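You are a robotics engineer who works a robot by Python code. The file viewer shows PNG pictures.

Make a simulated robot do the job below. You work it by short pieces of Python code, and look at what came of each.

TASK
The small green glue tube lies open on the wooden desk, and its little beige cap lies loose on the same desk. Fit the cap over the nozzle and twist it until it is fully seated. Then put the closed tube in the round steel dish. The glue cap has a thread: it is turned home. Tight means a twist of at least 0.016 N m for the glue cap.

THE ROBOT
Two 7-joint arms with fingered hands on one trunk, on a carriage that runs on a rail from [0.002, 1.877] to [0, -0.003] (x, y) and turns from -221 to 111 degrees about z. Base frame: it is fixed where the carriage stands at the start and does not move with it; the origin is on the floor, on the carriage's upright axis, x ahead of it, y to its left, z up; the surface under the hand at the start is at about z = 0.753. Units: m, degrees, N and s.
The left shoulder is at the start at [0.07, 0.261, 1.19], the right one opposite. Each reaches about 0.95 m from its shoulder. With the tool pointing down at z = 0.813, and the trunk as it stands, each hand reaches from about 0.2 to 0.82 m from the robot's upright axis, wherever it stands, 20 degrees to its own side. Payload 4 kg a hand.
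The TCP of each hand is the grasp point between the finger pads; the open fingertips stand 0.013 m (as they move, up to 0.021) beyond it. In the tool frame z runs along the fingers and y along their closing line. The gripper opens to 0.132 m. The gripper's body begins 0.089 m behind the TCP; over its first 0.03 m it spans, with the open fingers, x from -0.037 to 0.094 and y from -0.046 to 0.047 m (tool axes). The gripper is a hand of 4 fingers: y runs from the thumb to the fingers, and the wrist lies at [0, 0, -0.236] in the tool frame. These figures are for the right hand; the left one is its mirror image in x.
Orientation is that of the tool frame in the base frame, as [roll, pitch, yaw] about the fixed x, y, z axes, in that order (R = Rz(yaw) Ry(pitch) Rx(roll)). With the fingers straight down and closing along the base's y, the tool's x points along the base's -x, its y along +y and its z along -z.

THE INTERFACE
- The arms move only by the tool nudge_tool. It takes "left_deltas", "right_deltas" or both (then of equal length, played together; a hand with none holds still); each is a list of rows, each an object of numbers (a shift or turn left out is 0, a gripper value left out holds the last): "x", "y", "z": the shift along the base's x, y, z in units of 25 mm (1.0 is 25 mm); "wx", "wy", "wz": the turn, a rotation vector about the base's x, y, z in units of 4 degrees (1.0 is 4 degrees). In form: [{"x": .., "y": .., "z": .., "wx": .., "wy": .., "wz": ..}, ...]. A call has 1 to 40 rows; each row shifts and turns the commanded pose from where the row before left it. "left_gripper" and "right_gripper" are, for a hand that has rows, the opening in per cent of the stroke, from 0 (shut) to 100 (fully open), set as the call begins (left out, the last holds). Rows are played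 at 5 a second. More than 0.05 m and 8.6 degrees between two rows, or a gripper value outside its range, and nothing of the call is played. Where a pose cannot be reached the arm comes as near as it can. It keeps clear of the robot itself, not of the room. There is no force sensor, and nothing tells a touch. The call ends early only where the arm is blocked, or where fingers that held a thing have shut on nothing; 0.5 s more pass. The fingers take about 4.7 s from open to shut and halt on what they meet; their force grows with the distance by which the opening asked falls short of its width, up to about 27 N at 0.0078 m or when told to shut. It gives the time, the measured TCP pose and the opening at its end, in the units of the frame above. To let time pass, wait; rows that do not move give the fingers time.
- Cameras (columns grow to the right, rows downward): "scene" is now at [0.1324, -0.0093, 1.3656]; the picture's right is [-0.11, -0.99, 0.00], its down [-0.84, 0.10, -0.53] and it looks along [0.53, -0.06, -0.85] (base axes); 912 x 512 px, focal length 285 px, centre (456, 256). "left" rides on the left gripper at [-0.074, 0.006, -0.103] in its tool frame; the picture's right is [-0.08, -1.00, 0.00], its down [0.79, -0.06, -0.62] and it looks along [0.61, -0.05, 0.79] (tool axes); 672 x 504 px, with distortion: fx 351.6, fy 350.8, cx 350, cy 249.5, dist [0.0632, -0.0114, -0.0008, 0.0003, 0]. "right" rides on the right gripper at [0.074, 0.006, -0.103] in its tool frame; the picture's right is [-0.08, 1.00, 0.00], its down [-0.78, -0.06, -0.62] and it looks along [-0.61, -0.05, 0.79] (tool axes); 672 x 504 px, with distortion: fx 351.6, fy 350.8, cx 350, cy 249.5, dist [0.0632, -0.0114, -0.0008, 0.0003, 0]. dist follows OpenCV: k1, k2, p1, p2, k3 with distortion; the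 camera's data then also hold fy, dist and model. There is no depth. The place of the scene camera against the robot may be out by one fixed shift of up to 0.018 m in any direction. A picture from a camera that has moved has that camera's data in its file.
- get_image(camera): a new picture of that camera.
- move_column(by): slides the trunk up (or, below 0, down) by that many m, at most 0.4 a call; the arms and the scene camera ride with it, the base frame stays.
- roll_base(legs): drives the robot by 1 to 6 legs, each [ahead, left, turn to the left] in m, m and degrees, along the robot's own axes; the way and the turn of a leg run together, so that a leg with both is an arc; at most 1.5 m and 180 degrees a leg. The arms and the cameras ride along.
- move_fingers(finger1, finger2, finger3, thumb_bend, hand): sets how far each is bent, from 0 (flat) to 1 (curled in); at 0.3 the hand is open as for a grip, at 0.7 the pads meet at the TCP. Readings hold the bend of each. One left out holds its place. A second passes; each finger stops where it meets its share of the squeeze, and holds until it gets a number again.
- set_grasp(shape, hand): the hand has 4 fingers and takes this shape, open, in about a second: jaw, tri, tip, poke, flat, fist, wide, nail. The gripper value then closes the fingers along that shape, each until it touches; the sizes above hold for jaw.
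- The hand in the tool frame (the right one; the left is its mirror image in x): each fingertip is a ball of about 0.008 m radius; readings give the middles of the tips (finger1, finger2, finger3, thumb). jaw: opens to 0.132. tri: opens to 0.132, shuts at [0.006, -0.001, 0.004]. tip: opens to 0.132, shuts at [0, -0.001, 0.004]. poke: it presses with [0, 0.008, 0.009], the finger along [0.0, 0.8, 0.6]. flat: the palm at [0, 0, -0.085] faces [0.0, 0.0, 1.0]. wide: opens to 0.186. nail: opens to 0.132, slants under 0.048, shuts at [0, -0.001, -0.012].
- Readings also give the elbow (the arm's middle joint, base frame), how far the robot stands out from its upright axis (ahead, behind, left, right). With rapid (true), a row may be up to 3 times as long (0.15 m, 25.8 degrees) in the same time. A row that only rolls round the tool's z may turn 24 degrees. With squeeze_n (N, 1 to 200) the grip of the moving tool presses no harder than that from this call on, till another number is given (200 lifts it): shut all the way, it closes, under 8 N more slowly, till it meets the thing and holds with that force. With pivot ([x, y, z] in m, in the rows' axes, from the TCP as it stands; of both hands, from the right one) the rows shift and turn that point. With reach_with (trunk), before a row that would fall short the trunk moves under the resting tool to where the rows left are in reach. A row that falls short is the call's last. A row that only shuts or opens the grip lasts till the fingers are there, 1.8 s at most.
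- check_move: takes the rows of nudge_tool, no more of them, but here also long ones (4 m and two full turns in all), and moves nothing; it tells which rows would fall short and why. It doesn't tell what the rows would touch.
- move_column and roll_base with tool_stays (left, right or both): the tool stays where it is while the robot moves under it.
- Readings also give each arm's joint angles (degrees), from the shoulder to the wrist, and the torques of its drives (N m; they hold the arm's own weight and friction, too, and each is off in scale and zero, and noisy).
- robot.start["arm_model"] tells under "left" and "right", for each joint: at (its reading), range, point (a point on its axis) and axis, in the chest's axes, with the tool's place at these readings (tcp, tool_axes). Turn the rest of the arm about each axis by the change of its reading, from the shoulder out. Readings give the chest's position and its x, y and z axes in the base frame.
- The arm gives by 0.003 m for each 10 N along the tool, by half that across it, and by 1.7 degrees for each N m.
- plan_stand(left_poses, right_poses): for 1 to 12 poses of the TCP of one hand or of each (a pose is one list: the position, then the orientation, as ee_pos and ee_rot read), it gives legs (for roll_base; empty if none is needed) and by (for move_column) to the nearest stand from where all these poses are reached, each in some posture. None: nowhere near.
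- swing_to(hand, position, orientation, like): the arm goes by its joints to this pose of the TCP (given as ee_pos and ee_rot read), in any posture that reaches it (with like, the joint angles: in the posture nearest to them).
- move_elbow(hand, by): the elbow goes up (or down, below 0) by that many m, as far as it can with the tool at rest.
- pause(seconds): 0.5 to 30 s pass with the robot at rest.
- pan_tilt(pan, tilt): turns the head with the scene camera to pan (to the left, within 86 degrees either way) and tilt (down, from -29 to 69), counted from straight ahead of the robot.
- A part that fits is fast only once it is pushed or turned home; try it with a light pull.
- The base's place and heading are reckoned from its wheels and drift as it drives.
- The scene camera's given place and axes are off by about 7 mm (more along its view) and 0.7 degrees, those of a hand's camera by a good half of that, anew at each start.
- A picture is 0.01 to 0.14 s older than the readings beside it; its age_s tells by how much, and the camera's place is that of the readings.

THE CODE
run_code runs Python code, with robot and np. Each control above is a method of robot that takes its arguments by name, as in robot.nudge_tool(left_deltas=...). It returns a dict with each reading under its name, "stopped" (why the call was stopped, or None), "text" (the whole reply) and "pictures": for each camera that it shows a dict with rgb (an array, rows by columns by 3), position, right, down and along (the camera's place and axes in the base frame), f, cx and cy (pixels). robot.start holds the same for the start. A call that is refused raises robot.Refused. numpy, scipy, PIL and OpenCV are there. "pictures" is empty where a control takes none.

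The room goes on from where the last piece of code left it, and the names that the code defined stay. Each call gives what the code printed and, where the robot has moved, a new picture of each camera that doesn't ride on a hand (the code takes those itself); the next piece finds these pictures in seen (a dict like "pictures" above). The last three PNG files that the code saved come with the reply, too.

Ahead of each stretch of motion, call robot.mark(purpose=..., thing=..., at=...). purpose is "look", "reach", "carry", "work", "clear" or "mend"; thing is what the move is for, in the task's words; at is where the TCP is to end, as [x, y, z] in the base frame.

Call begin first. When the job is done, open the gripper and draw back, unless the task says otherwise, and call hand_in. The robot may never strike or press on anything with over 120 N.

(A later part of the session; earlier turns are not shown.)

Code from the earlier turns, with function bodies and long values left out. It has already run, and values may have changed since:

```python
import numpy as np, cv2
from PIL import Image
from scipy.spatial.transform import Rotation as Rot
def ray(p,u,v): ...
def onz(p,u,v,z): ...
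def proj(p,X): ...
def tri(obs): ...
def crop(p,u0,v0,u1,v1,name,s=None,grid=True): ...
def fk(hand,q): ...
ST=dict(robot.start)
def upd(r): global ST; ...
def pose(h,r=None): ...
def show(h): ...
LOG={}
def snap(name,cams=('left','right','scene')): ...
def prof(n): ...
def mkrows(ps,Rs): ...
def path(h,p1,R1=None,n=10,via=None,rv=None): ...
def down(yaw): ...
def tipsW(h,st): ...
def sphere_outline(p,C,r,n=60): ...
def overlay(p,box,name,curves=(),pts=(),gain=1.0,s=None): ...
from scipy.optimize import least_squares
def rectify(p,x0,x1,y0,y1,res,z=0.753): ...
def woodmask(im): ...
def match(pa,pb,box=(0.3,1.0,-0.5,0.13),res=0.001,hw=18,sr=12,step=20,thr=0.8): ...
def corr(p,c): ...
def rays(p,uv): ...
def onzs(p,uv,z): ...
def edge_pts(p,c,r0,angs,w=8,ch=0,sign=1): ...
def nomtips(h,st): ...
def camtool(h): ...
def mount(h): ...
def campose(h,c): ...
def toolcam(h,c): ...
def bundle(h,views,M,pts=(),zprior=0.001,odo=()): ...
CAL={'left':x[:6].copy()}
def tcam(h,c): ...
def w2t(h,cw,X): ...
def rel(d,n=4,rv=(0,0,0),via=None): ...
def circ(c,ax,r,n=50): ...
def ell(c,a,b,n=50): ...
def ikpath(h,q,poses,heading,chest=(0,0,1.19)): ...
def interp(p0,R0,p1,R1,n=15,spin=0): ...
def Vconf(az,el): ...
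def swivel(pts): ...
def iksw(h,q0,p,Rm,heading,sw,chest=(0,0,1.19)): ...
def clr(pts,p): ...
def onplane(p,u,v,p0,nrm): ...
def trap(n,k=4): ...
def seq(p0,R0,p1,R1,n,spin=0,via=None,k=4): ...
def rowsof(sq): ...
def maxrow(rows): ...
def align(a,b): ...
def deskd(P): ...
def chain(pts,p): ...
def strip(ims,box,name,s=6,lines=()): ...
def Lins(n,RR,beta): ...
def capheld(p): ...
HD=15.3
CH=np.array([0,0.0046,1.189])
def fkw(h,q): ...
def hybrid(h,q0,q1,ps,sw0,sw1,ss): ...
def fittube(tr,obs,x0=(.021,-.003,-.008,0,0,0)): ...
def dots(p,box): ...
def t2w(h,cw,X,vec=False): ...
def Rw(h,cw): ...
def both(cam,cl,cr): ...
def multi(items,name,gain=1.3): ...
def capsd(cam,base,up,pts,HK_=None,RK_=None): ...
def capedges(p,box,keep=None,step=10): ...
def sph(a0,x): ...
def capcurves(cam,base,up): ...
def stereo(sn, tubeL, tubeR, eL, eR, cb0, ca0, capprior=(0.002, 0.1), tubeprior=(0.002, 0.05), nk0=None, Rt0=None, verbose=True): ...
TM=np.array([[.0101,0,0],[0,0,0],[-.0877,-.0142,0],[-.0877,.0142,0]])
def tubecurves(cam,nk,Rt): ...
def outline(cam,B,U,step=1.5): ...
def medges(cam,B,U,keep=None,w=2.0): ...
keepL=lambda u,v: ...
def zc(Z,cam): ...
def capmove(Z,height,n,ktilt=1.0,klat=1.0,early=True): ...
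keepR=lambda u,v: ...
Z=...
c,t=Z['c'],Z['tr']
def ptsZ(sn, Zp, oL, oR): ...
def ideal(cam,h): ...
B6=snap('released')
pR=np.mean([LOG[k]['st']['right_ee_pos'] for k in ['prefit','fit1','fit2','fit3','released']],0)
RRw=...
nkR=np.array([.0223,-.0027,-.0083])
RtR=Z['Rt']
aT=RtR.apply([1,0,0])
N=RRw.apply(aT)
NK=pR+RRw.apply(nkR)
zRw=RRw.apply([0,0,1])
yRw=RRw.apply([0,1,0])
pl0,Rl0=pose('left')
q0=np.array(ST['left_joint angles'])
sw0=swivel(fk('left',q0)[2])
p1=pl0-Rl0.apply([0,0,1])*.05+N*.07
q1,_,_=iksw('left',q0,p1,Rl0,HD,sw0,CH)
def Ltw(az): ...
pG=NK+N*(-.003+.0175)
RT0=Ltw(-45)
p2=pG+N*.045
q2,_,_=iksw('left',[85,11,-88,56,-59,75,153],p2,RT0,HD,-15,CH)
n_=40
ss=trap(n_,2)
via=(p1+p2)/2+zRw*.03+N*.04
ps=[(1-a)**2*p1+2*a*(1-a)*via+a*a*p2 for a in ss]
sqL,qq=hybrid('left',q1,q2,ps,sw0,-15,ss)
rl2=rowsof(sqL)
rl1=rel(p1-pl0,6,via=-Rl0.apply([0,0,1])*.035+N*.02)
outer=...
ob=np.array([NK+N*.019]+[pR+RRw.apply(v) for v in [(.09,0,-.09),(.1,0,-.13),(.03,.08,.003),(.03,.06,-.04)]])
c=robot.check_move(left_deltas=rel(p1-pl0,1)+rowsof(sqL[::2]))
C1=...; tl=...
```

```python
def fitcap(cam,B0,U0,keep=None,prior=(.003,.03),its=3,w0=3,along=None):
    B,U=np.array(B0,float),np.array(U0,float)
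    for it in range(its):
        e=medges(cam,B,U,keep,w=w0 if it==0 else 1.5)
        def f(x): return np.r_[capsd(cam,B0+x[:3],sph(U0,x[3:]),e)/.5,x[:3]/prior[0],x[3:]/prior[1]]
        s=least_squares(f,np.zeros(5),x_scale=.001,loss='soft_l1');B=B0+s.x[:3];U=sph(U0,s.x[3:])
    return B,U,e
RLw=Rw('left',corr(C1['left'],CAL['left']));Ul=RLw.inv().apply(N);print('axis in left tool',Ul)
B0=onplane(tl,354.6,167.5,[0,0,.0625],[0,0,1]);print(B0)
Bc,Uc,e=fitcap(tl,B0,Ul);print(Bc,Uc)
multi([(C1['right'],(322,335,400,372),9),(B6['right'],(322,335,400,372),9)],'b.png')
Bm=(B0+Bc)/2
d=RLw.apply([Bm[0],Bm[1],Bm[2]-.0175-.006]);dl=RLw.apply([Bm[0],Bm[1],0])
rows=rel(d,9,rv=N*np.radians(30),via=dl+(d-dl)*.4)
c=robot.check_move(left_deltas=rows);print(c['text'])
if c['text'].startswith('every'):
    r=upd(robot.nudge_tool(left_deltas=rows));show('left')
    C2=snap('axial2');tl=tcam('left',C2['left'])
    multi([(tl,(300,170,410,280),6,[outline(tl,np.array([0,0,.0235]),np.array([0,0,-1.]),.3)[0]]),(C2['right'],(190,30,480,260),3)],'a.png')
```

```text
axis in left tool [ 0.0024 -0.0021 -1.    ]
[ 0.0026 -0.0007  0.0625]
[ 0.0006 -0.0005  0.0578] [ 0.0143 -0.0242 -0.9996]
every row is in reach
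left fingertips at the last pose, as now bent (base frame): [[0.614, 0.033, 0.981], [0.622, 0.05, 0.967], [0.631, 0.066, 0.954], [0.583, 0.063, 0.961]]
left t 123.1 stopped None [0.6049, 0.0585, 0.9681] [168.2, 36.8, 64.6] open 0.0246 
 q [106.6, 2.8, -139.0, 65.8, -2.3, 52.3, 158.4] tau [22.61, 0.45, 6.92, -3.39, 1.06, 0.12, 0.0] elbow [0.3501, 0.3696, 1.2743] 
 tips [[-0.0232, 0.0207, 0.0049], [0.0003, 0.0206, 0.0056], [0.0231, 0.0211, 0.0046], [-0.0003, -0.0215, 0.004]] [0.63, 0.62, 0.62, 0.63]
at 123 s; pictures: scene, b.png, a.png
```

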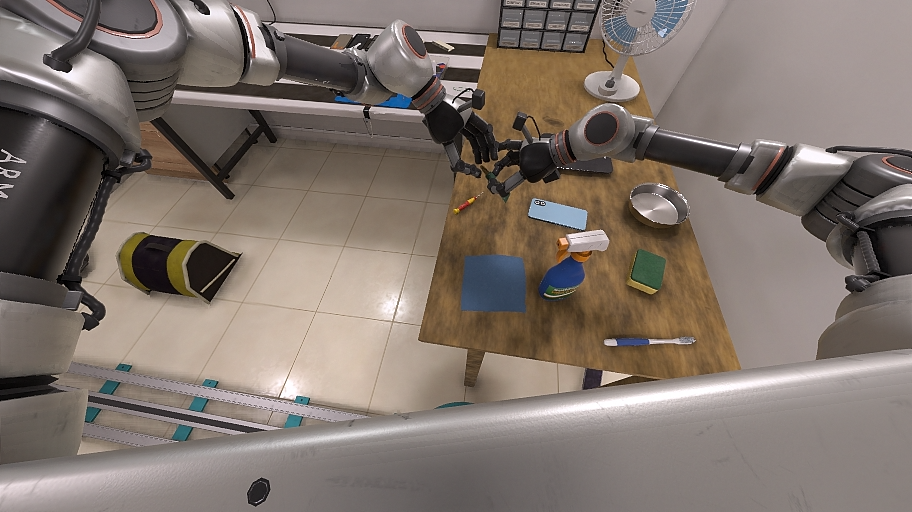

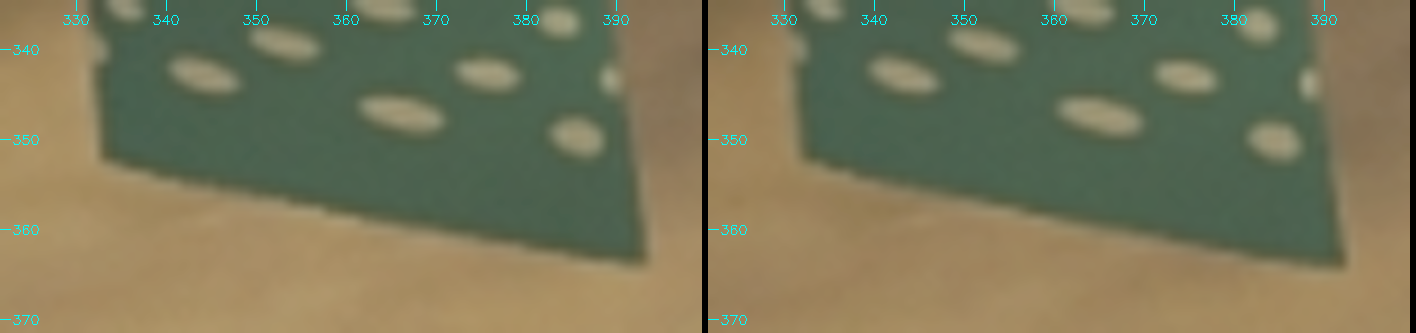

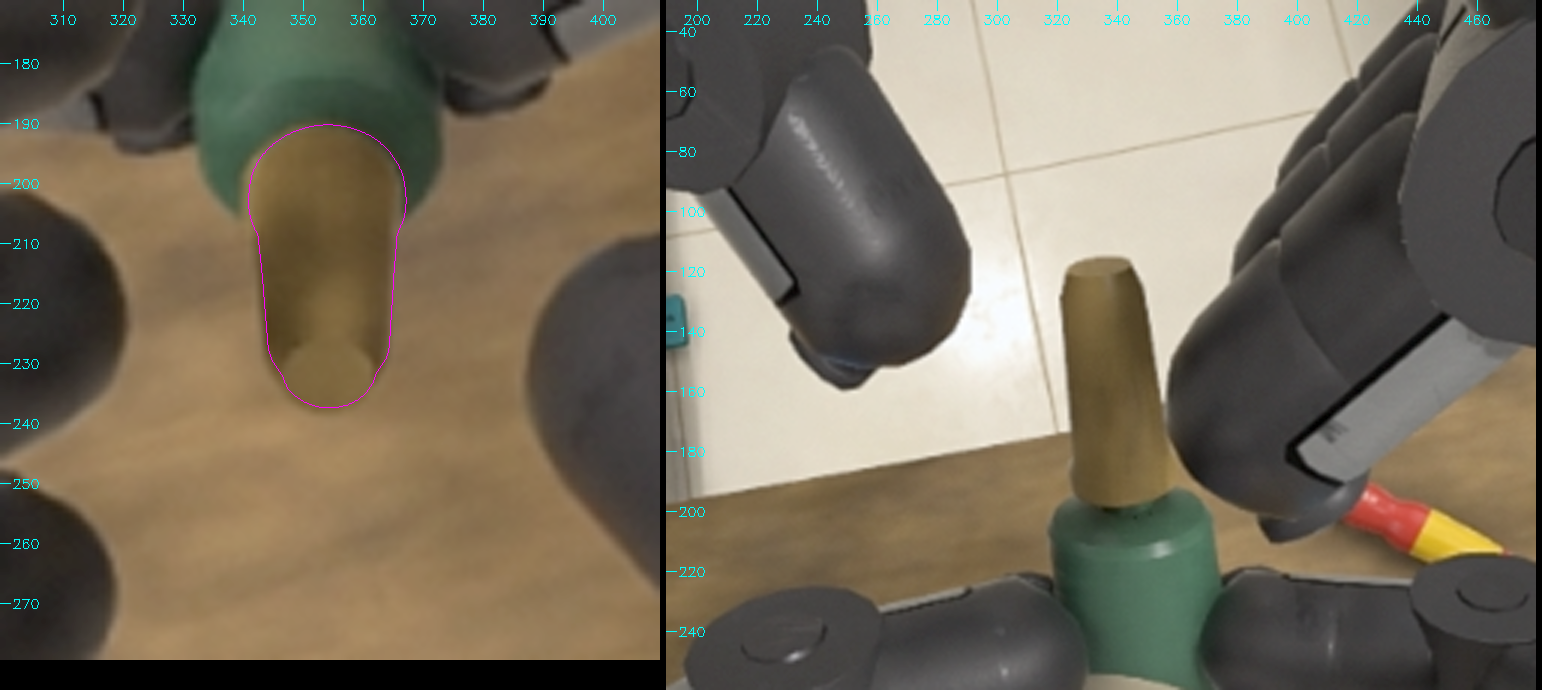

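```python
t=tcam('right',C2['right'])
Bl,Ul2,eL=fitcap(tl,np.array([0,0,.0235]),np.array([0,0,-1.]),w0=2);print('left only',Bl,Ul2)
Br,Ur,eR=fitcap(t,nkR-aT*.003,aT,w0=2.5);print('right only',Br,Ur)
c0,t,_=ptsZ(C2,None,None,None)
TL=nomtips('left',C2['st'])
eth=edge_pts(t,(259,119),32,list(range(-30,95,7)),w=5);ef1=edge_pts(t,(393,165),36,list(range(95,220,7)),w=5)
def f(x):
    c=corr(c0,x[:6]);B=Br+x[6:9];U=sph(aT,x[9:11])
    r=[x[:3]/.003,x[3:6]/np.radians(.4),(B-(nkR-aT*.003))/.0015,x[9:11]/.03,capsd(c,B,U,eL)/.7,capsd(t,B,U,eR)/.7]
    for k,e,rad in [(3,eth,.0093),(0,ef1,.0078)]:
        r.append((np.linalg.norm(np.cross(rays(t,e),t2w('left',c,TL[k])-t['position']),axis=1)-rad)/.0005)
    return np.concatenate(r)
s=least_squares(f,np.zeros(11),x_scale=.001,loss='soft_l1');c=corr(c0,s.x[:6]);B=Br+s.x[6:9];U=sph(aT,s.x[9:11])
print(s.x[:3]*1e3,np.degrees(s.x[3:6]),'B right',B,U,'B left',w2t('left',c,B),Rw('left',c).inv().apply(U),np.sqrt(np.mean(s.fun**2)))
Bj=w2t('left',c,B)
overlay(t,(190,30,480,260),'a.png',[sphere_outline(t,t2w('left',c,TL[k]),r_) for k,r_ in [(3,.0093),(0,.0078)]]+[outline(t,B,U,.3)[0]],pts=np.vstack([eth,ef1]),s=4)
# tube axis from the tail now
def tubeaxis(t,tails,nk):
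    s=least_squares(lambda x:np.r_[(proj(t,nk+x[3:6]+Rot.from_rotvec(x[:3]).apply(TM[2:]*.99))-np.array(tails)).ravel()/.4,x[3:6]/.0002],np.zeros(6),x_scale=.001);return Rot.from_rotvec(s.x[:3])
for tails in [[(331.4,349.3),(392.3,360.3)],[(332.6,352.4),(393.8,364)]]:
    Rt=tubeaxis(t,tails,np.array([.0229,-.0027,-.0095]));print(Rt.as_euler('xyz',degrees=True),Rw('left',c).inv().apply(Rt.apply([1,0,0])))
```

```text
left only [-0.0006  0.0004  0.0226] [ 0.0294 -0.0148 -0.9995]
right only [ 0.0192 -0.0025 -0.0069] [ 0.9969 -0.0214 -0.0757]
[ 1.9663 -1.9028 -2.7895] [ 0.0022 -0.9774 -0.109 ] B right [ 0.0188 -0.0024 -0.0073] [ 0.9979 -0.0308  0.0566] B left [0.0012 0.0003 0.0262] [ 0.0694 -0.0221 -0.9973] 0.6135697811202718
[-15.5147   1.0098  -0.8631] [ 0.0021  0.0128 -0.9999]
[-16.3315  -0.1546  -1.2019] [ 0.0201  0.0017 -0.9998]
at 123 s; pictures: a.png
```

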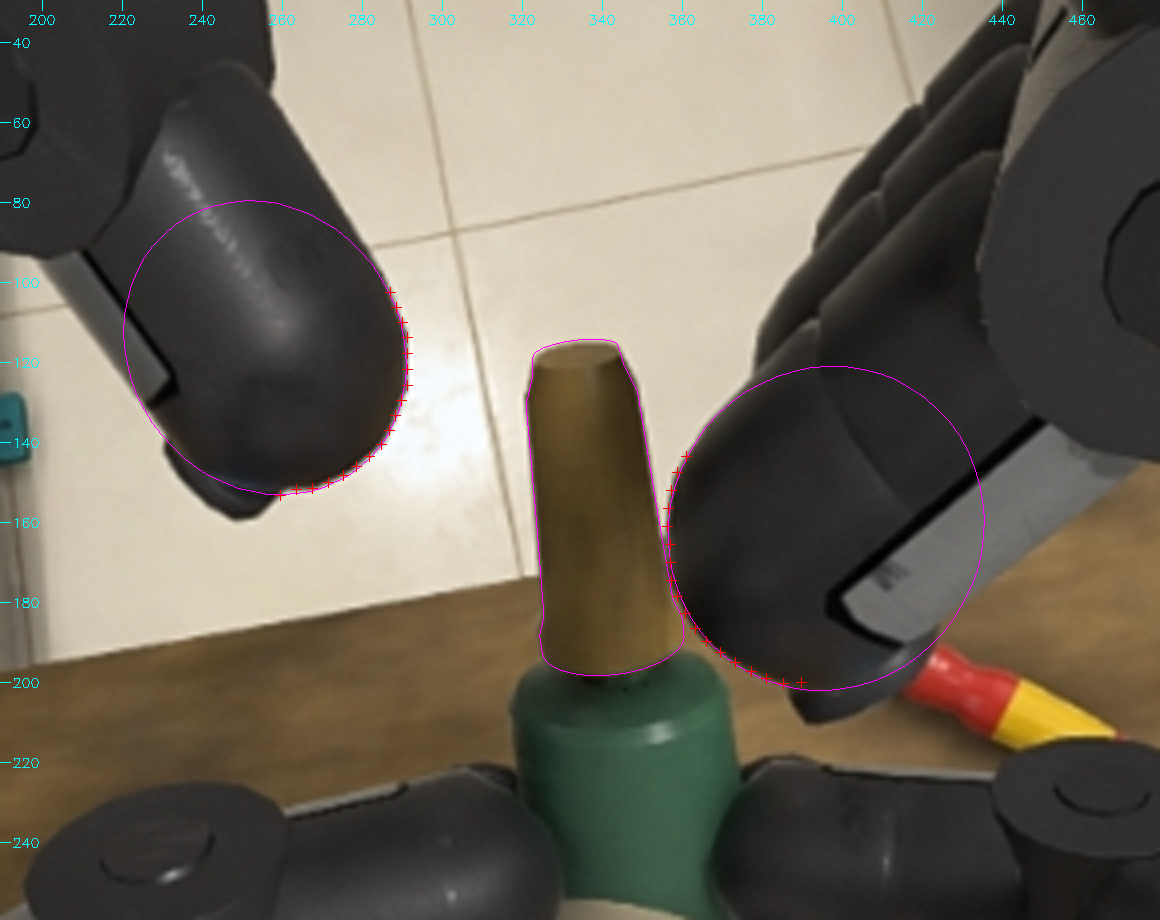

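```python
RLw=Rw('left',corr(C2['left'],CAL['left']))
Nn=RLw.apply([0.02,0,-1]);Nn/=np.linalg.norm(Nn);rv=align(RLw.apply([0,0,-1]),Nn).as_rotvec()
d=RLw.apply([.0016,.0004,.0087])
r=upd(robot.nudge_tool(left_deltas=rel(d,4,rv=rv)));show('left')
C3=snap('axial3')
r=upd(robot.nudge_tool(left_deltas=[{}],left_gripper=0,squeeze_n=6));show('left');show('right')
C4=snap('axialgrip')
def views(sns,name):
    multi([(s['right'],(270,85,420,375),3,ideal(t,-.0032)+tubecurves(t,Z['nk'],Z['Rt'])[3:5]) for s in sns],name)
views([C3,C4],'b.png')
multi([(s['left'],(300,160,410,280),6,[outline(tl,np.array([0,0,.0175]),np.array([0,0,-1.]),.3)[0]]) for s in [C3,C4]],'a.png')
```

```text
left t 124.4 stopped None [0.6057, 0.0547, 0.9598] [168.2, 37.7, 64.2] open 0.0246 
 q [105.0, 2.5, -138.6, 64.6, -1.9, 52.6, 157.4] tau [23.04, -0.23, 6.84, -3.97, 1.06, 0.16, 0.04] elbow [0.3527, 0.3669, 1.2597] 
 tips [[-0.0232, 0.0207, 0.0049], [0.0003, 0.0206, 0.0056], [0.0231, 0.0211, 0.0046], [-0.0003, -0.0215, 0.004]] [0.63, 0.62, 0.62, 0.63]
left t 126.1 stopped None [0.6055, 0.0546, 0.9598] [168.2, 37.7, 64.2] open 0.0016 
 q [105.0, 2.5, -138.6, 64.7, -1.9, 52.6, 157.5] tau [22.52, -0.27, 7.56, -3.81, 1.2, 0.05, -0.08] elbow [0.3527, 0.3669, 1.2597] 
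 tips [[-0.0233, 0.0051, 0.004], [0.0001, 0.0109, 0.0062], [0.0228, 0.0051, 0.0041], [0.0003, -0.0112, 0.0044]] [0.71, 0.68, 0.71, 0.69]
right t 126.1 stopped None [0.6058, 0.036, 0.9306] [-179.2, -50.9, 82.1] open 0.0107 
 q [70.5, 54.3, -85.8, 97.2, -70.0, 36.2, -132.9] tau [18.51, 3.04, 10.24, 1.9, 1.17, -0.45, 0.09] elbow [0.4348, -0.4414, 1.1122] 
 tips [[0.0229, 0.0782, 0.0031], [-0.0001, 0.0122, -0.0114], [-0.0231, 0.0778, 0.0027], [-0.0005, -0.0181, -0.0127]] [0.26, 0.73, 0.27, 0.55]
at 126 s; pictures: scene, b.png, a.png
```

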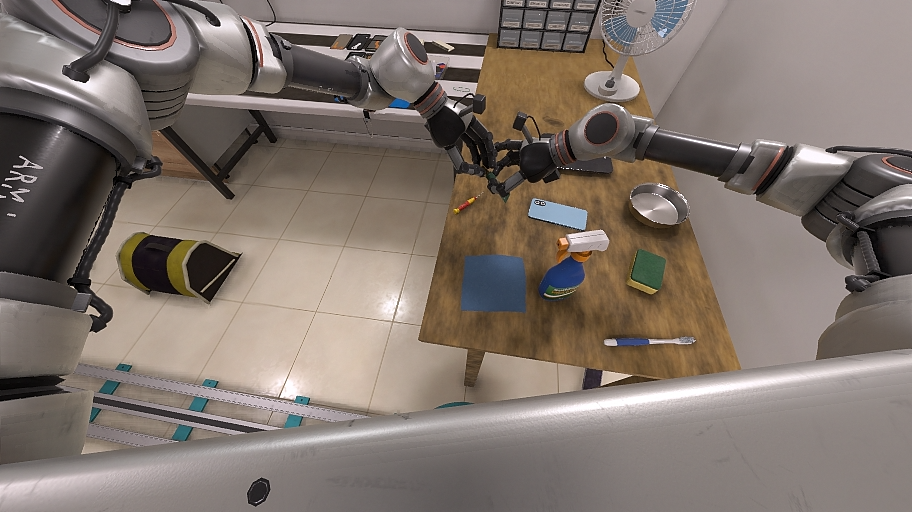

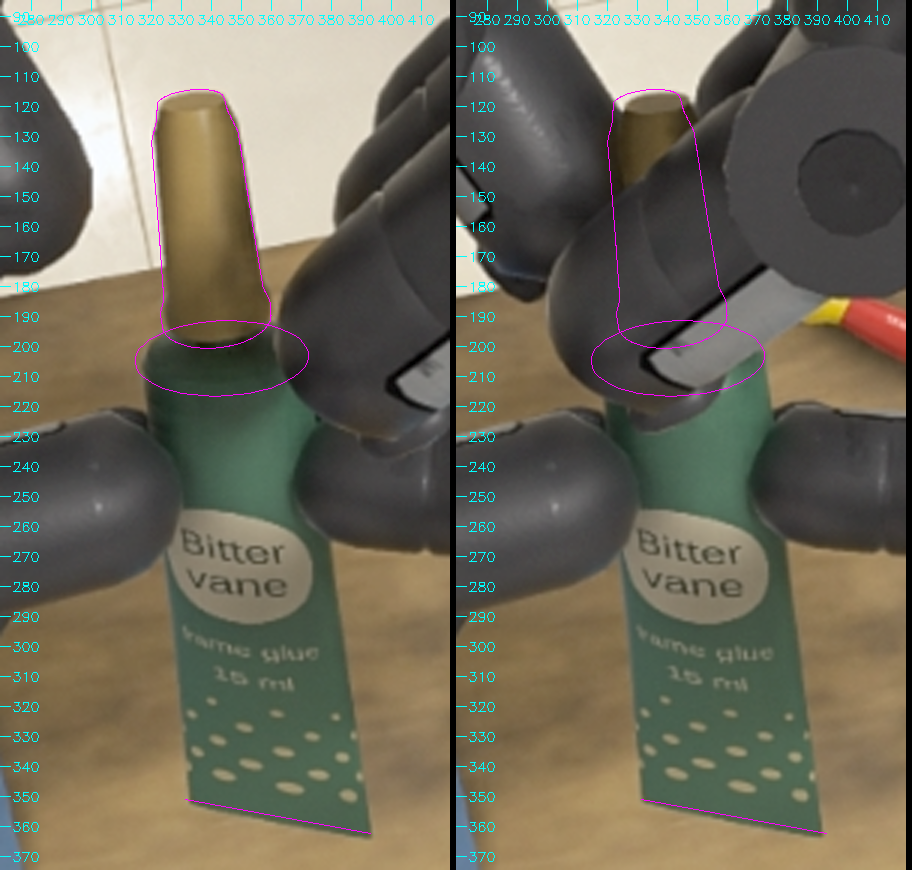

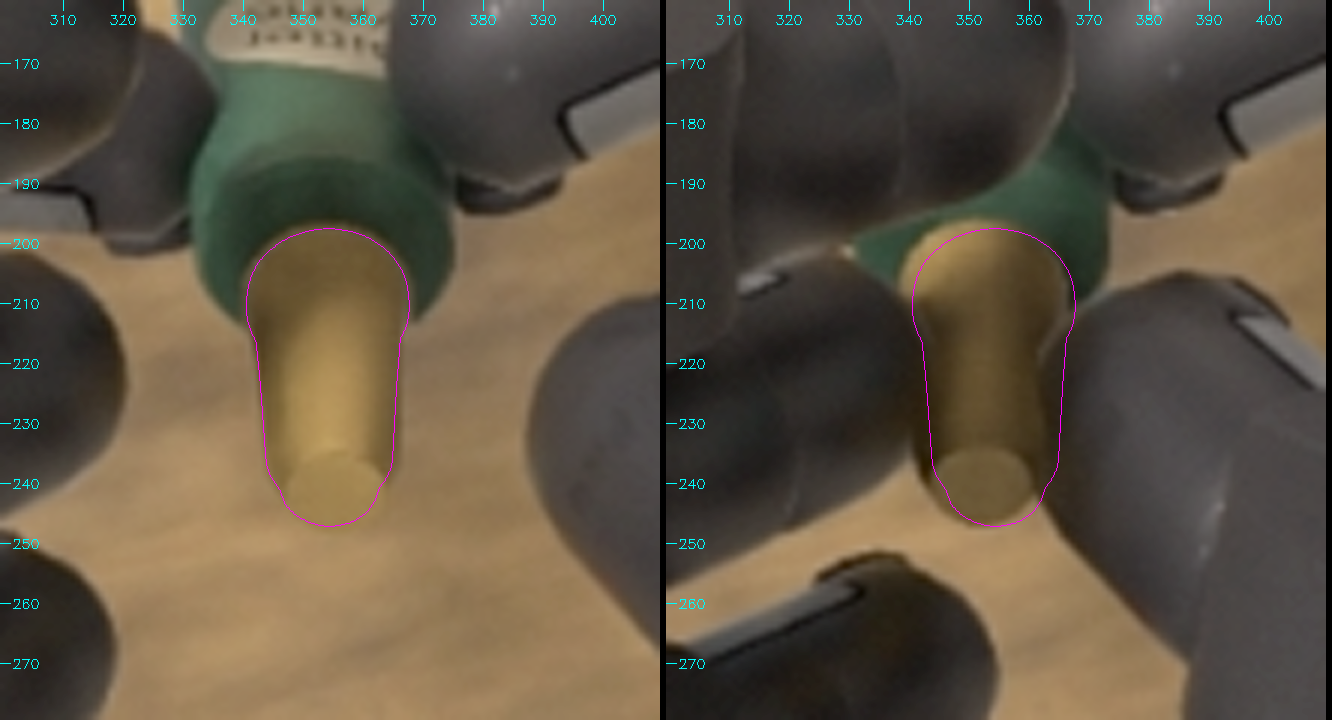

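```python
ZL=(pose('left')[1].apply([0,0,1])+campose('left',C4['left'])[1].apply([0,0,1]));ZL/=np.linalg.norm(ZL);print(ZL,-Nn)
def twist(deg,adv,n):
    ss=trap(n,1);return mkrows([ZL*adv*a for a in ss],[Rot.from_rotvec(ZL*np.radians(deg)*a) for a in ss])
robot.mark(purpose='work',thing='beige cap',at=[float(v) for v in pose('left')[0]+ZL*.003])
rows=twist(100,.0009,13);print(maxrow(rows))
r=upd(robot.nudge_tool(left_deltas=rows));show('left');show('right')
D1=snap('tw100')
views([C3,C4,D1],'b.png')
multi([(s['left'],(300,160,410,280),6,[outline(tl,np.array([0,0,.0175]),np.array([0,0,-1.]),.3)[0]]) for s in [C4,D1]],'a.png')
```

```text
[-0.0769 -0.6281 -0.7743] [-0.0751 -0.6299 -0.7731]
(np.float64(0.07297297297297307), np.float64(8.10810810810813))
left t 129.1 stopped None [0.6054, 0.0544, 0.9579] [143.1, -15.5, -26.8] open 0.0025 
 q [93.2, 7.4, -114.4, 57.9, -32.3, 60.4, 72.2] tau [23.47, -1.44, 8.52, -2.05, 1.17, 0.24, 0.04] elbow [0.3528, 0.3903, 1.1958] 
 tips [[-0.0233, 0.0051, 0.004], [-0.0002, 0.0117, 0.0055], [0.0228, 0.0051, 0.0041], [0.0001, -0.0108, 0.0027]] [0.71, 0.68, 0.72, 0.69]
right t 129.1 stopped None [0.6057, 0.0363, 0.9304] [-179.4, -50.8, 82.3] open 0.0103 
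 q [70.5, 54.3, -85.9, 97.2, -70.0, 36.1, -132.8] tau [18.81, 3.73, 10.05, 0.97, 1.05, -0.57, 0.12] elbow [0.4348, -0.4414, 1.1122] 
 tips [[0.0229, 0.0782, 0.0031], [-0.0001, 0.0122, -0.0114], [-0.0231, 0.0778, 0.0027], [-0.0005, -0.0181, -0.0127]] [0.26, 0.73, 0.27, 0.55]
at 129 s; pictures: scene, b.png, a.png
```

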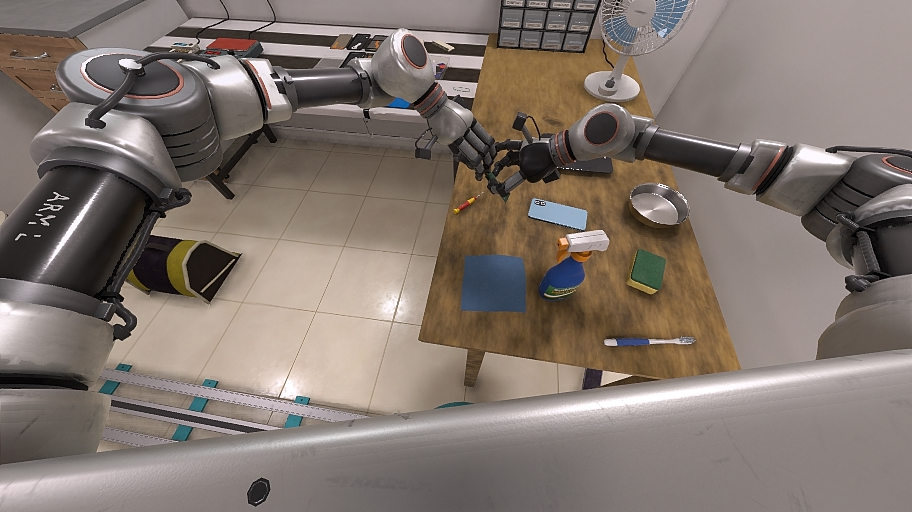

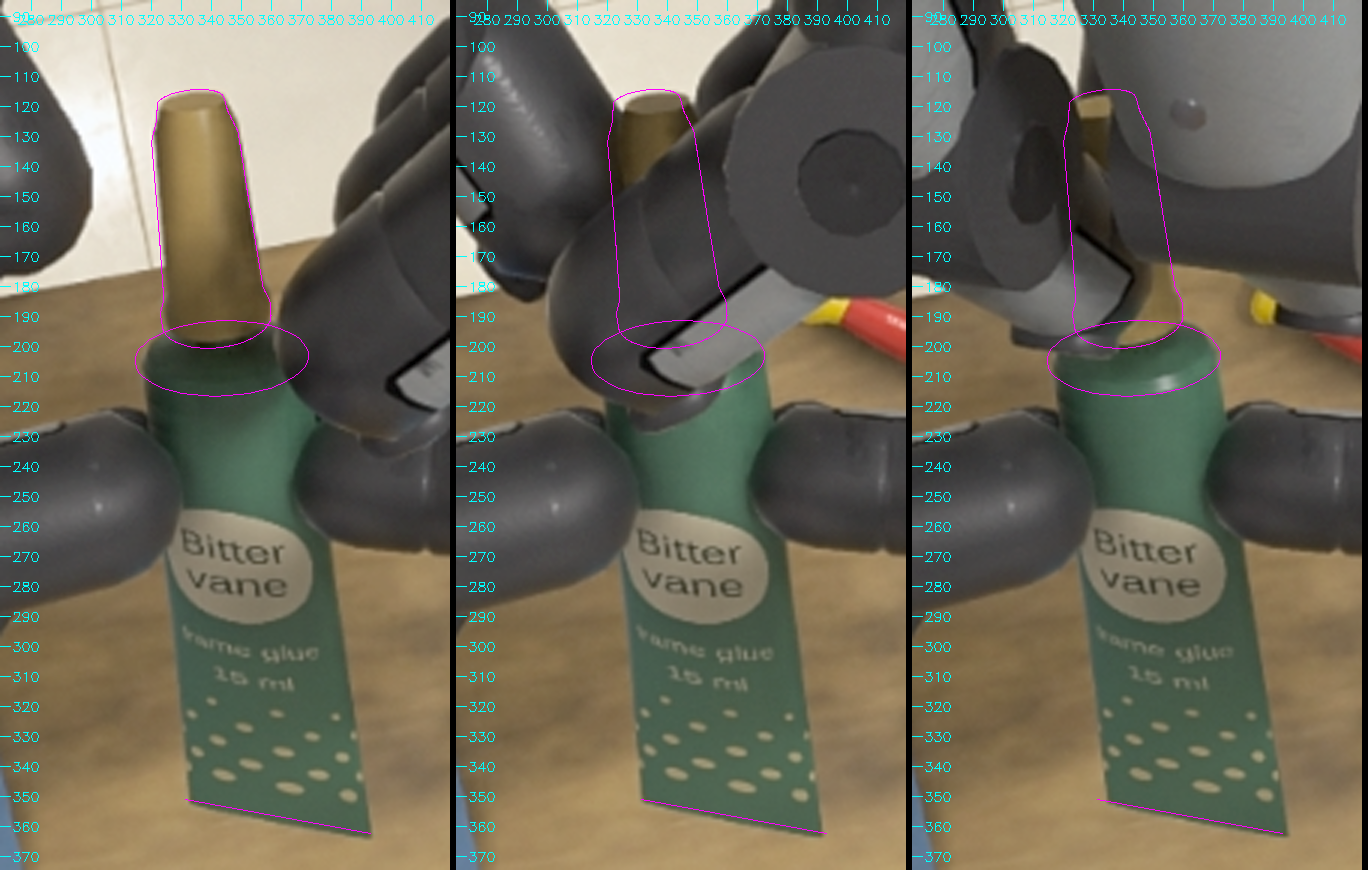

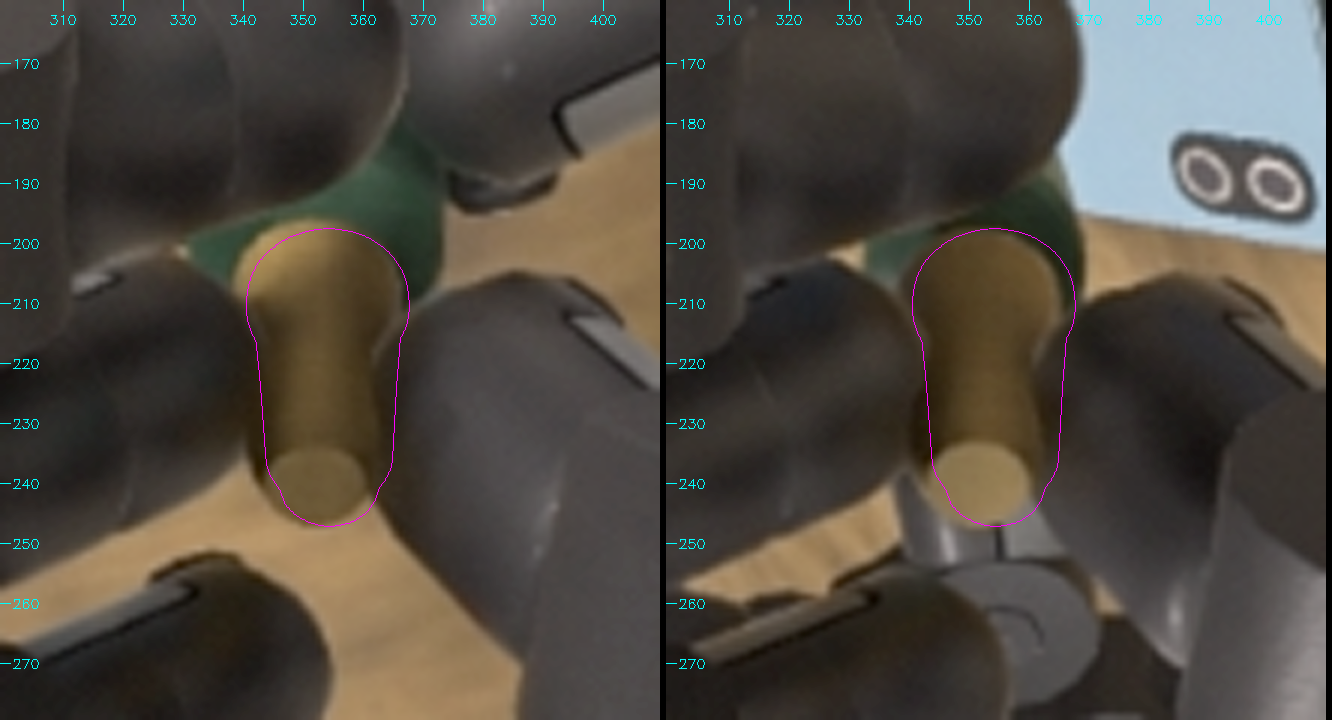

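```python
r=upd(robot.nudge_tool(left_deltas=twist(130,.0006,17)));show('left')
D2=snap('tw230')
def tubestate(p,ref=None):
    dd=dots(p,(322,308,400,358));ref=REFD if ref is None else ref
    m=np.array([dd[np.linalg.norm(dd-q,axis=1).argmin()] for q in ref]);d=m-ref;ok=np.linalg.norm(d-np.median(d,0),axis=1)<2.5
    A=np.c_[np.ones(ok.sum()),ref[ok]-ref.mean(0)];co=np.linalg.lstsq(A,d[ok,1],rcond=None)[0]
    return 'shift %s roll change %.1f deg (%d dots)'%(d[ok].mean(0).round(1),np.degrees(co[1]/.8),ok.sum())
REFD=dots(C3['right'],(322,308,400,358));REFD=REFD[(REFD[:,1]>316)&(REFD[:,0]>333)&(REFD[:,0]<387)&(REFD[:,1]<352)]
for s_ in [C4,D1,D2]: print(tubestate(s_['right']))
views([C3,D1,D2],'b.png')
multi([(s['left'],(300,160,410,280),6,[outline(tl,np.array([0,0,.0175]),np.array([0,0,-1.]),.3)[0]]) for s in [D1,D2]],'a.png')
```

```text
left t 132.8 stopped None [0.6059, 0.0539, 0.9585] [-143.6, -15.5, -166.8] open 0.0026 
 q [85.3, 8.2, -97.0, 55.5, -51.4, 67.2, -50.3] tau [23.66, -1.18, 10.02, -0.05, 1.16, 0.07, -0.08] elbow [0.3502, 0.3952, 1.1533] 
 tips [[-0.0233, 0.0051, 0.004], [-0.0007, 0.0111, 0.0049], [0.0228, 0.0051, 0.0041], [0.0001, -0.0108, 0.0027]] [0.71, 0.68, 0.72, 0.69]
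shift [-1.1 -0.3] roll change 0.6 deg (15 dots)
shift [ 1.3 -0.3] roll change -0.2 deg (15 dots)
shift [1.6 3.9] roll change -0.5 deg (15 dots)
at 133 s; pictures: scene, b.png, a.png
```

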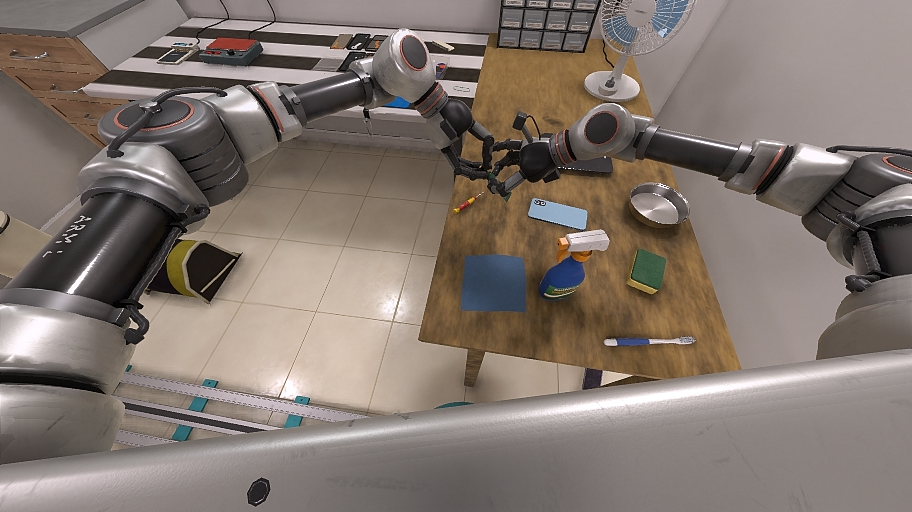

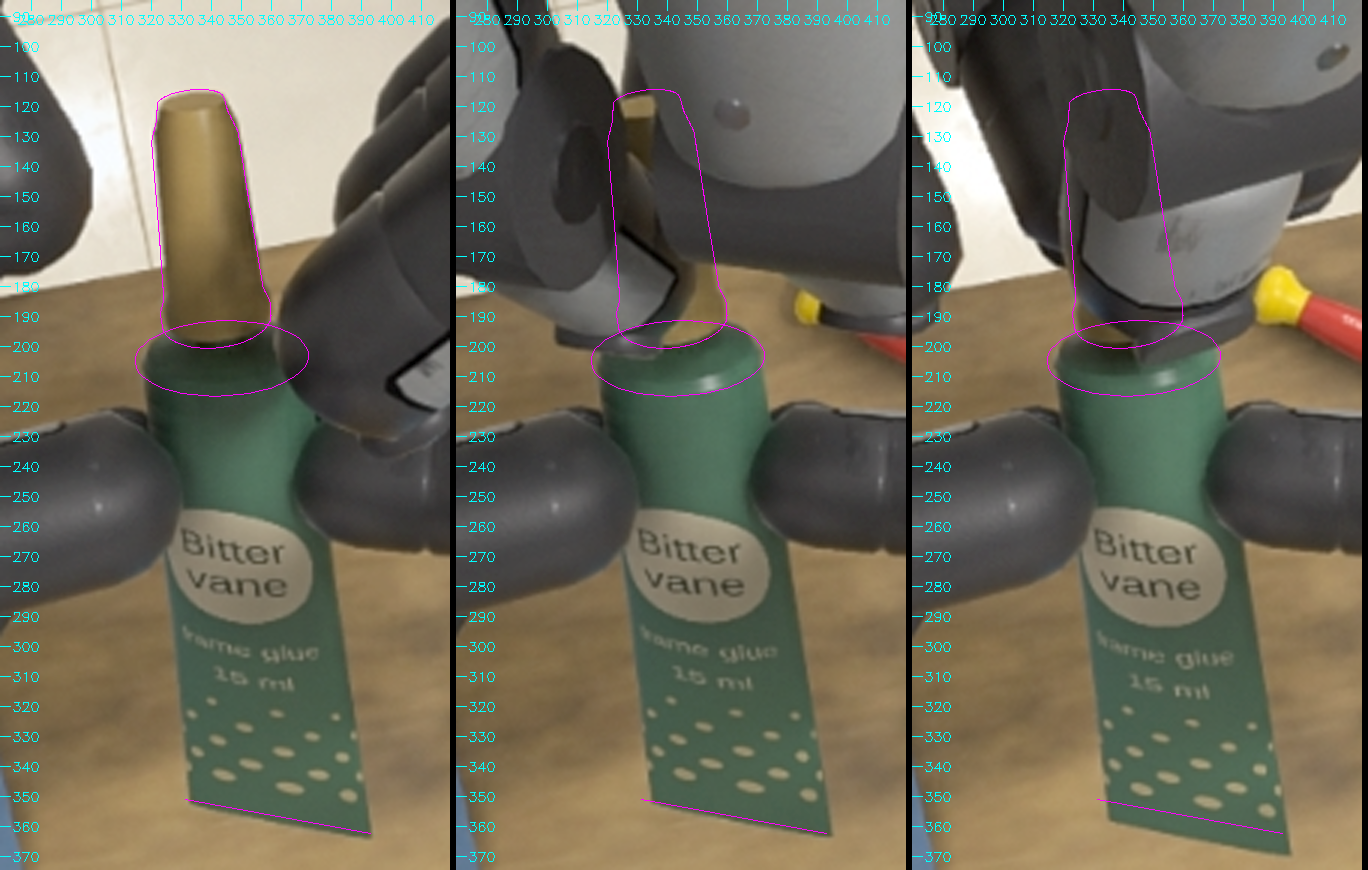

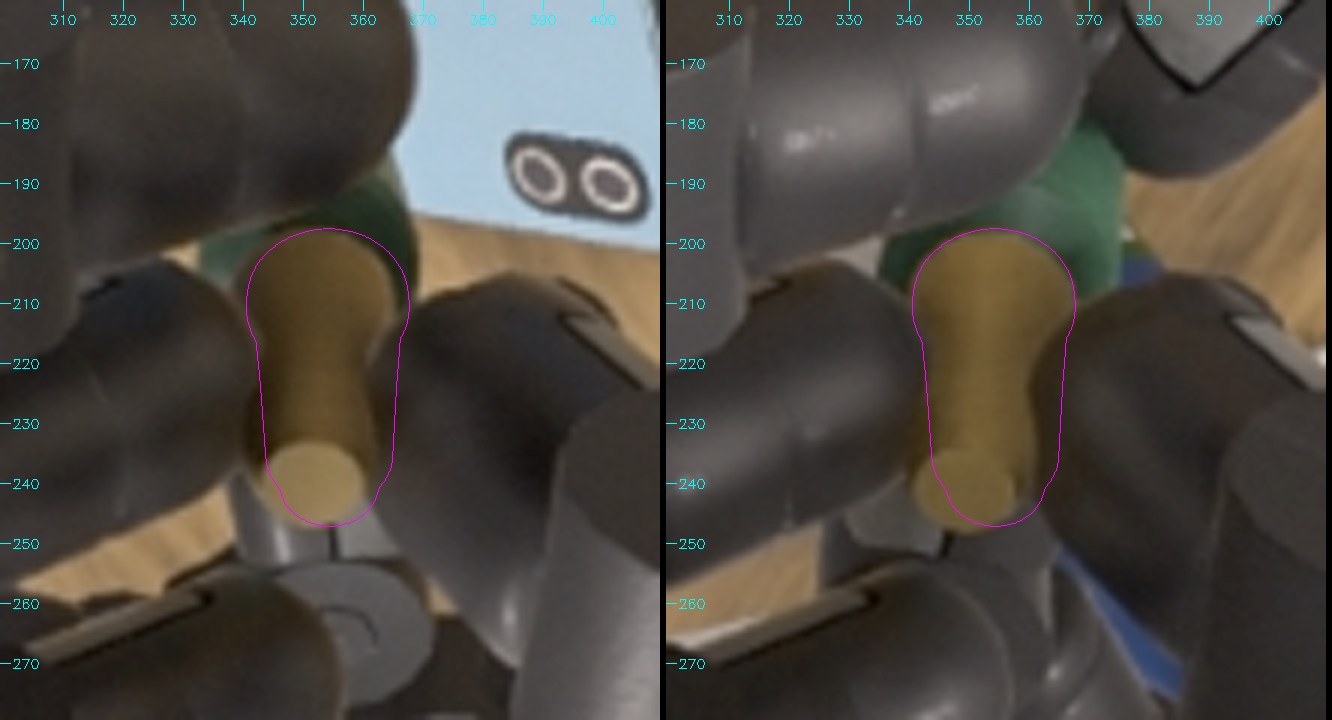

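```python
def twist(deg,adv,n,e0=0.0,e1=0.0):
    ss=trap(n,1);y0=pose('left')[1].apply([0,1,0]);Rs=[Rot.from_rotvec(ZL*np.radians(deg)*a) for a in ss]
    return mkrows([ZL*adv*a-Rm.apply(y0)*(e0+(e1-e0)*min(1,2*a)) for a,Rm in zip(ss,Rs)],Rs)
r=upd(robot.nudge_tool(left_deltas=twist(112,.0005,15,0,.0008)));show('left')
D3=snap('tw342')
r=upd(robot.nudge_tool(left_deltas=[{}],left_gripper=17));show('left')
D4=snap('rel1')
for s_ in [D3,D4]: print(tubestate(s_['right']))
views([C3,D3,D4],'b.png')
multi([(s['left'],(300,160,410,280),6,[outline(tl,np.array([0,0,.0175]),np.array([0,0,-1.]),.3)[0]]) for s in [D3,D4]],'a.png')
```

```text
left t 136.2 stopped None [0.6028, 0.0541, 0.9574] [-177.7, 39.3, 87.0] open 0.0026 
 q [79.4, 7.9, -84.1, 54.7, -64.0, 72.8, -159.2] tau [23.44, -1.97, 8.83, 2.03, 1.45, 0.0, 0.04] elbow [0.349, 0.3908, 1.1221] 
 tips [[-0.0233, 0.0051, 0.004], [-0.0007, 0.0111, 0.0049], [0.0228, 0.0051, 0.0041], [0.0001, -0.0108, 0.0027]] [0.71, 0.68, 0.72, 0.69]
left t 137.6 stopped None [0.6028, 0.0541, 0.9575] [-177.5, 39.2, 87.1] open 0.0209 
 q [79.5, 7.9, -84.1, 54.7, -64.0, 72.8, -159.2] tau [23.79, -1.88, 8.93, 1.3, 1.42, -0.02, 0.02] elbow [0.3484, 0.3941, 1.1261] 
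 tips [[-0.0233, 0.0195, 0.0052], [0.0, 0.019, 0.0063], [0.022, 0.0183, 0.0054], [-0.0003, -0.0216, 0.0038]] [0.64, 0.63, 0.64, 0.64]
shift [1.2 2.2] roll change 0.7 deg (15 dots)
shift [1.6 3.1] roll change 0.1 deg (15 dots)
at 138 s; pictures: scene, b.png, a.png
```

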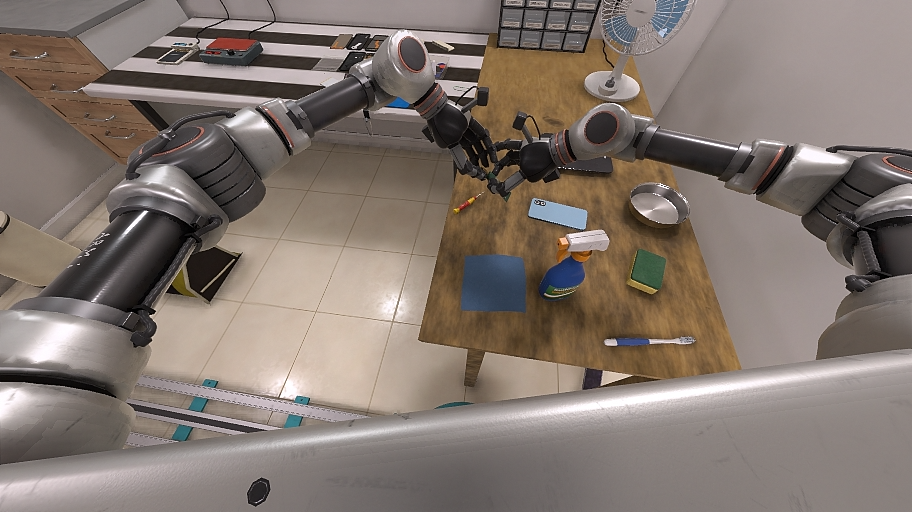

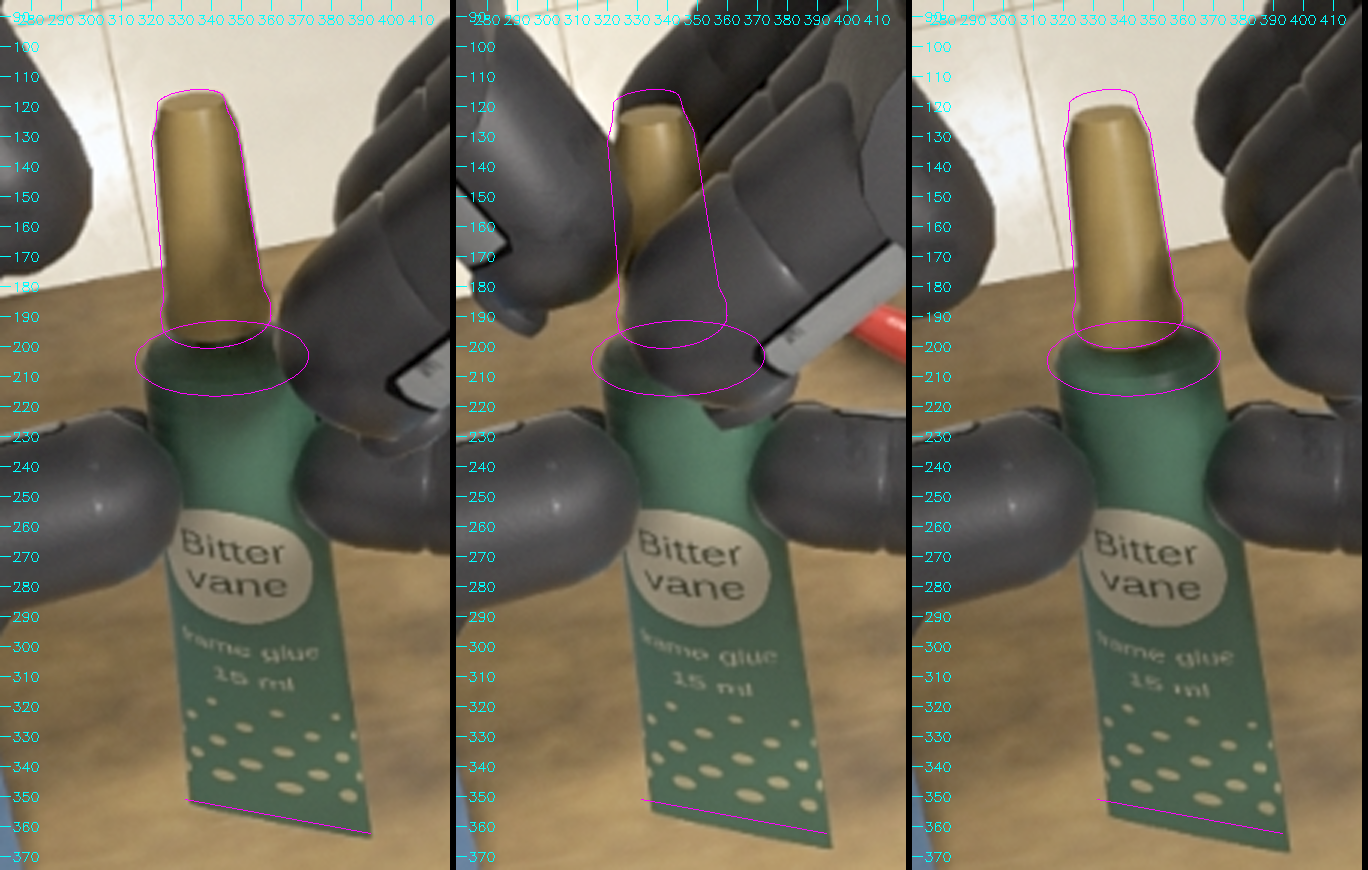

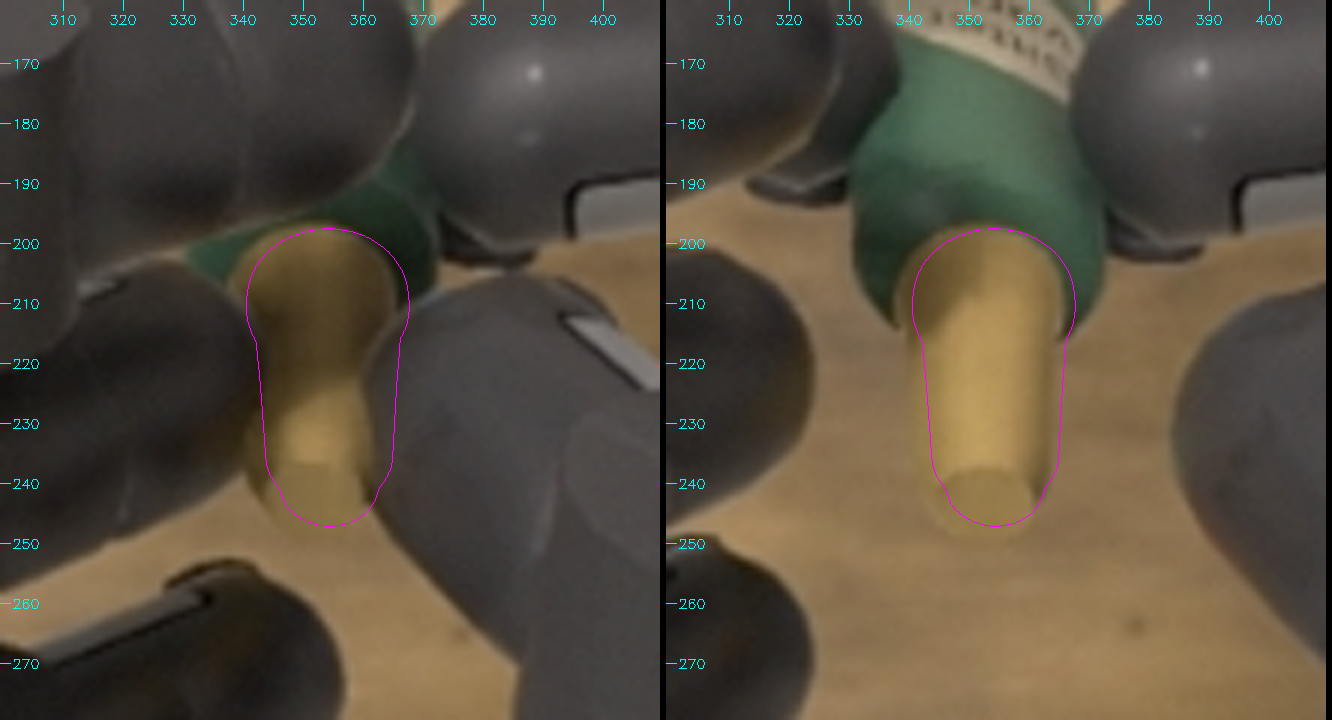

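```python
Rl=pose('left')[1];xl,yl=Rl.apply([1,0,0]),Rl.apply([0,1,0])
ss=trap(17,2);rows=[dict(wx=float(w[0]),wy=float(w[1]),wz=float(w[2])) for w in [ZL*(-335)*a/4 for a in np.diff(ss)]]
ZLn=ZL-xl*.02;ZLn/=np.linalg.norm(ZLn)
y1=Rot.from_rotvec(ZL*np.radians(-335)).apply(yl)
fix=rel(xl*.0003+(yl-y1)*.0008-ZL*.0003,1,rv=align(ZL,ZLn).as_rotvec())[0]
for k in fix: rows[-1][k]=rows[-1].get(k,0)+fix[k]
print(np.diff(ss)*335)
c=robot.check_move(left_deltas=rows);print(c['text'])
if c['text'].startswith('every'):
    robot.mark(purpose='reach',thing='beige cap',at=[float(v) for v in pose('left')[0]])
    r=upd(robot.nudge_tool(left_deltas=rows));show('left');ZL=ZLn
    E1_=snap('wound')
    print(tubestate(E1_['right']))
    views([C3,D4,E1_],'b.png')
    multi([(s['left'],(300,160,410,280),6,[outline(tl,np.array([0,0.0008,.0175]),np.array([0,0,-1.]),.3)[0]]) for s in [D4,E1_]],'a.png')
```

```text
[ 8.7013 17.4026 21.7532 21.7532 21.7532 21.7532 21.7532 21.7532 21.7532
 21.7532 21.7532 21.7532 21.7532 21.7532 21.7532 17.4026  8.7013]
every row is in reach
left fingertips at the last pose, as now bent (base frame): [[0.609, 0.029, 0.973], [0.62, 0.044, 0.959], [0.629, 0.06, 0.945], [0.584, 0.061, 0.95]]
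left t 141.5 stopped None [0.604, 0.0553, 0.9575] [162.6, 37.0, 55.7] open 0.0212 
 q [100.2, 5.6, -129.7, 62.8, -13.1, 54.0, 156.2] tau [22.53, 0.13, 8.49, -3.06, 1.19, 0.16, -0.12] elbow [0.354, 0.3865, 1.2393] 
 tips [[-0.0233, 0.0195, 0.0052], [0.0, 0.019, 0.0063], [0.0222, 0.0198, 0.0051], [-0.0003, -0.0216, 0.0038]] [0.64, 0.63, 0.64, 0.64]
shift [1.7 3.1] roll change 0.1 deg (15 dots)
at 141 s; pictures: scene, b.png, a.png
```

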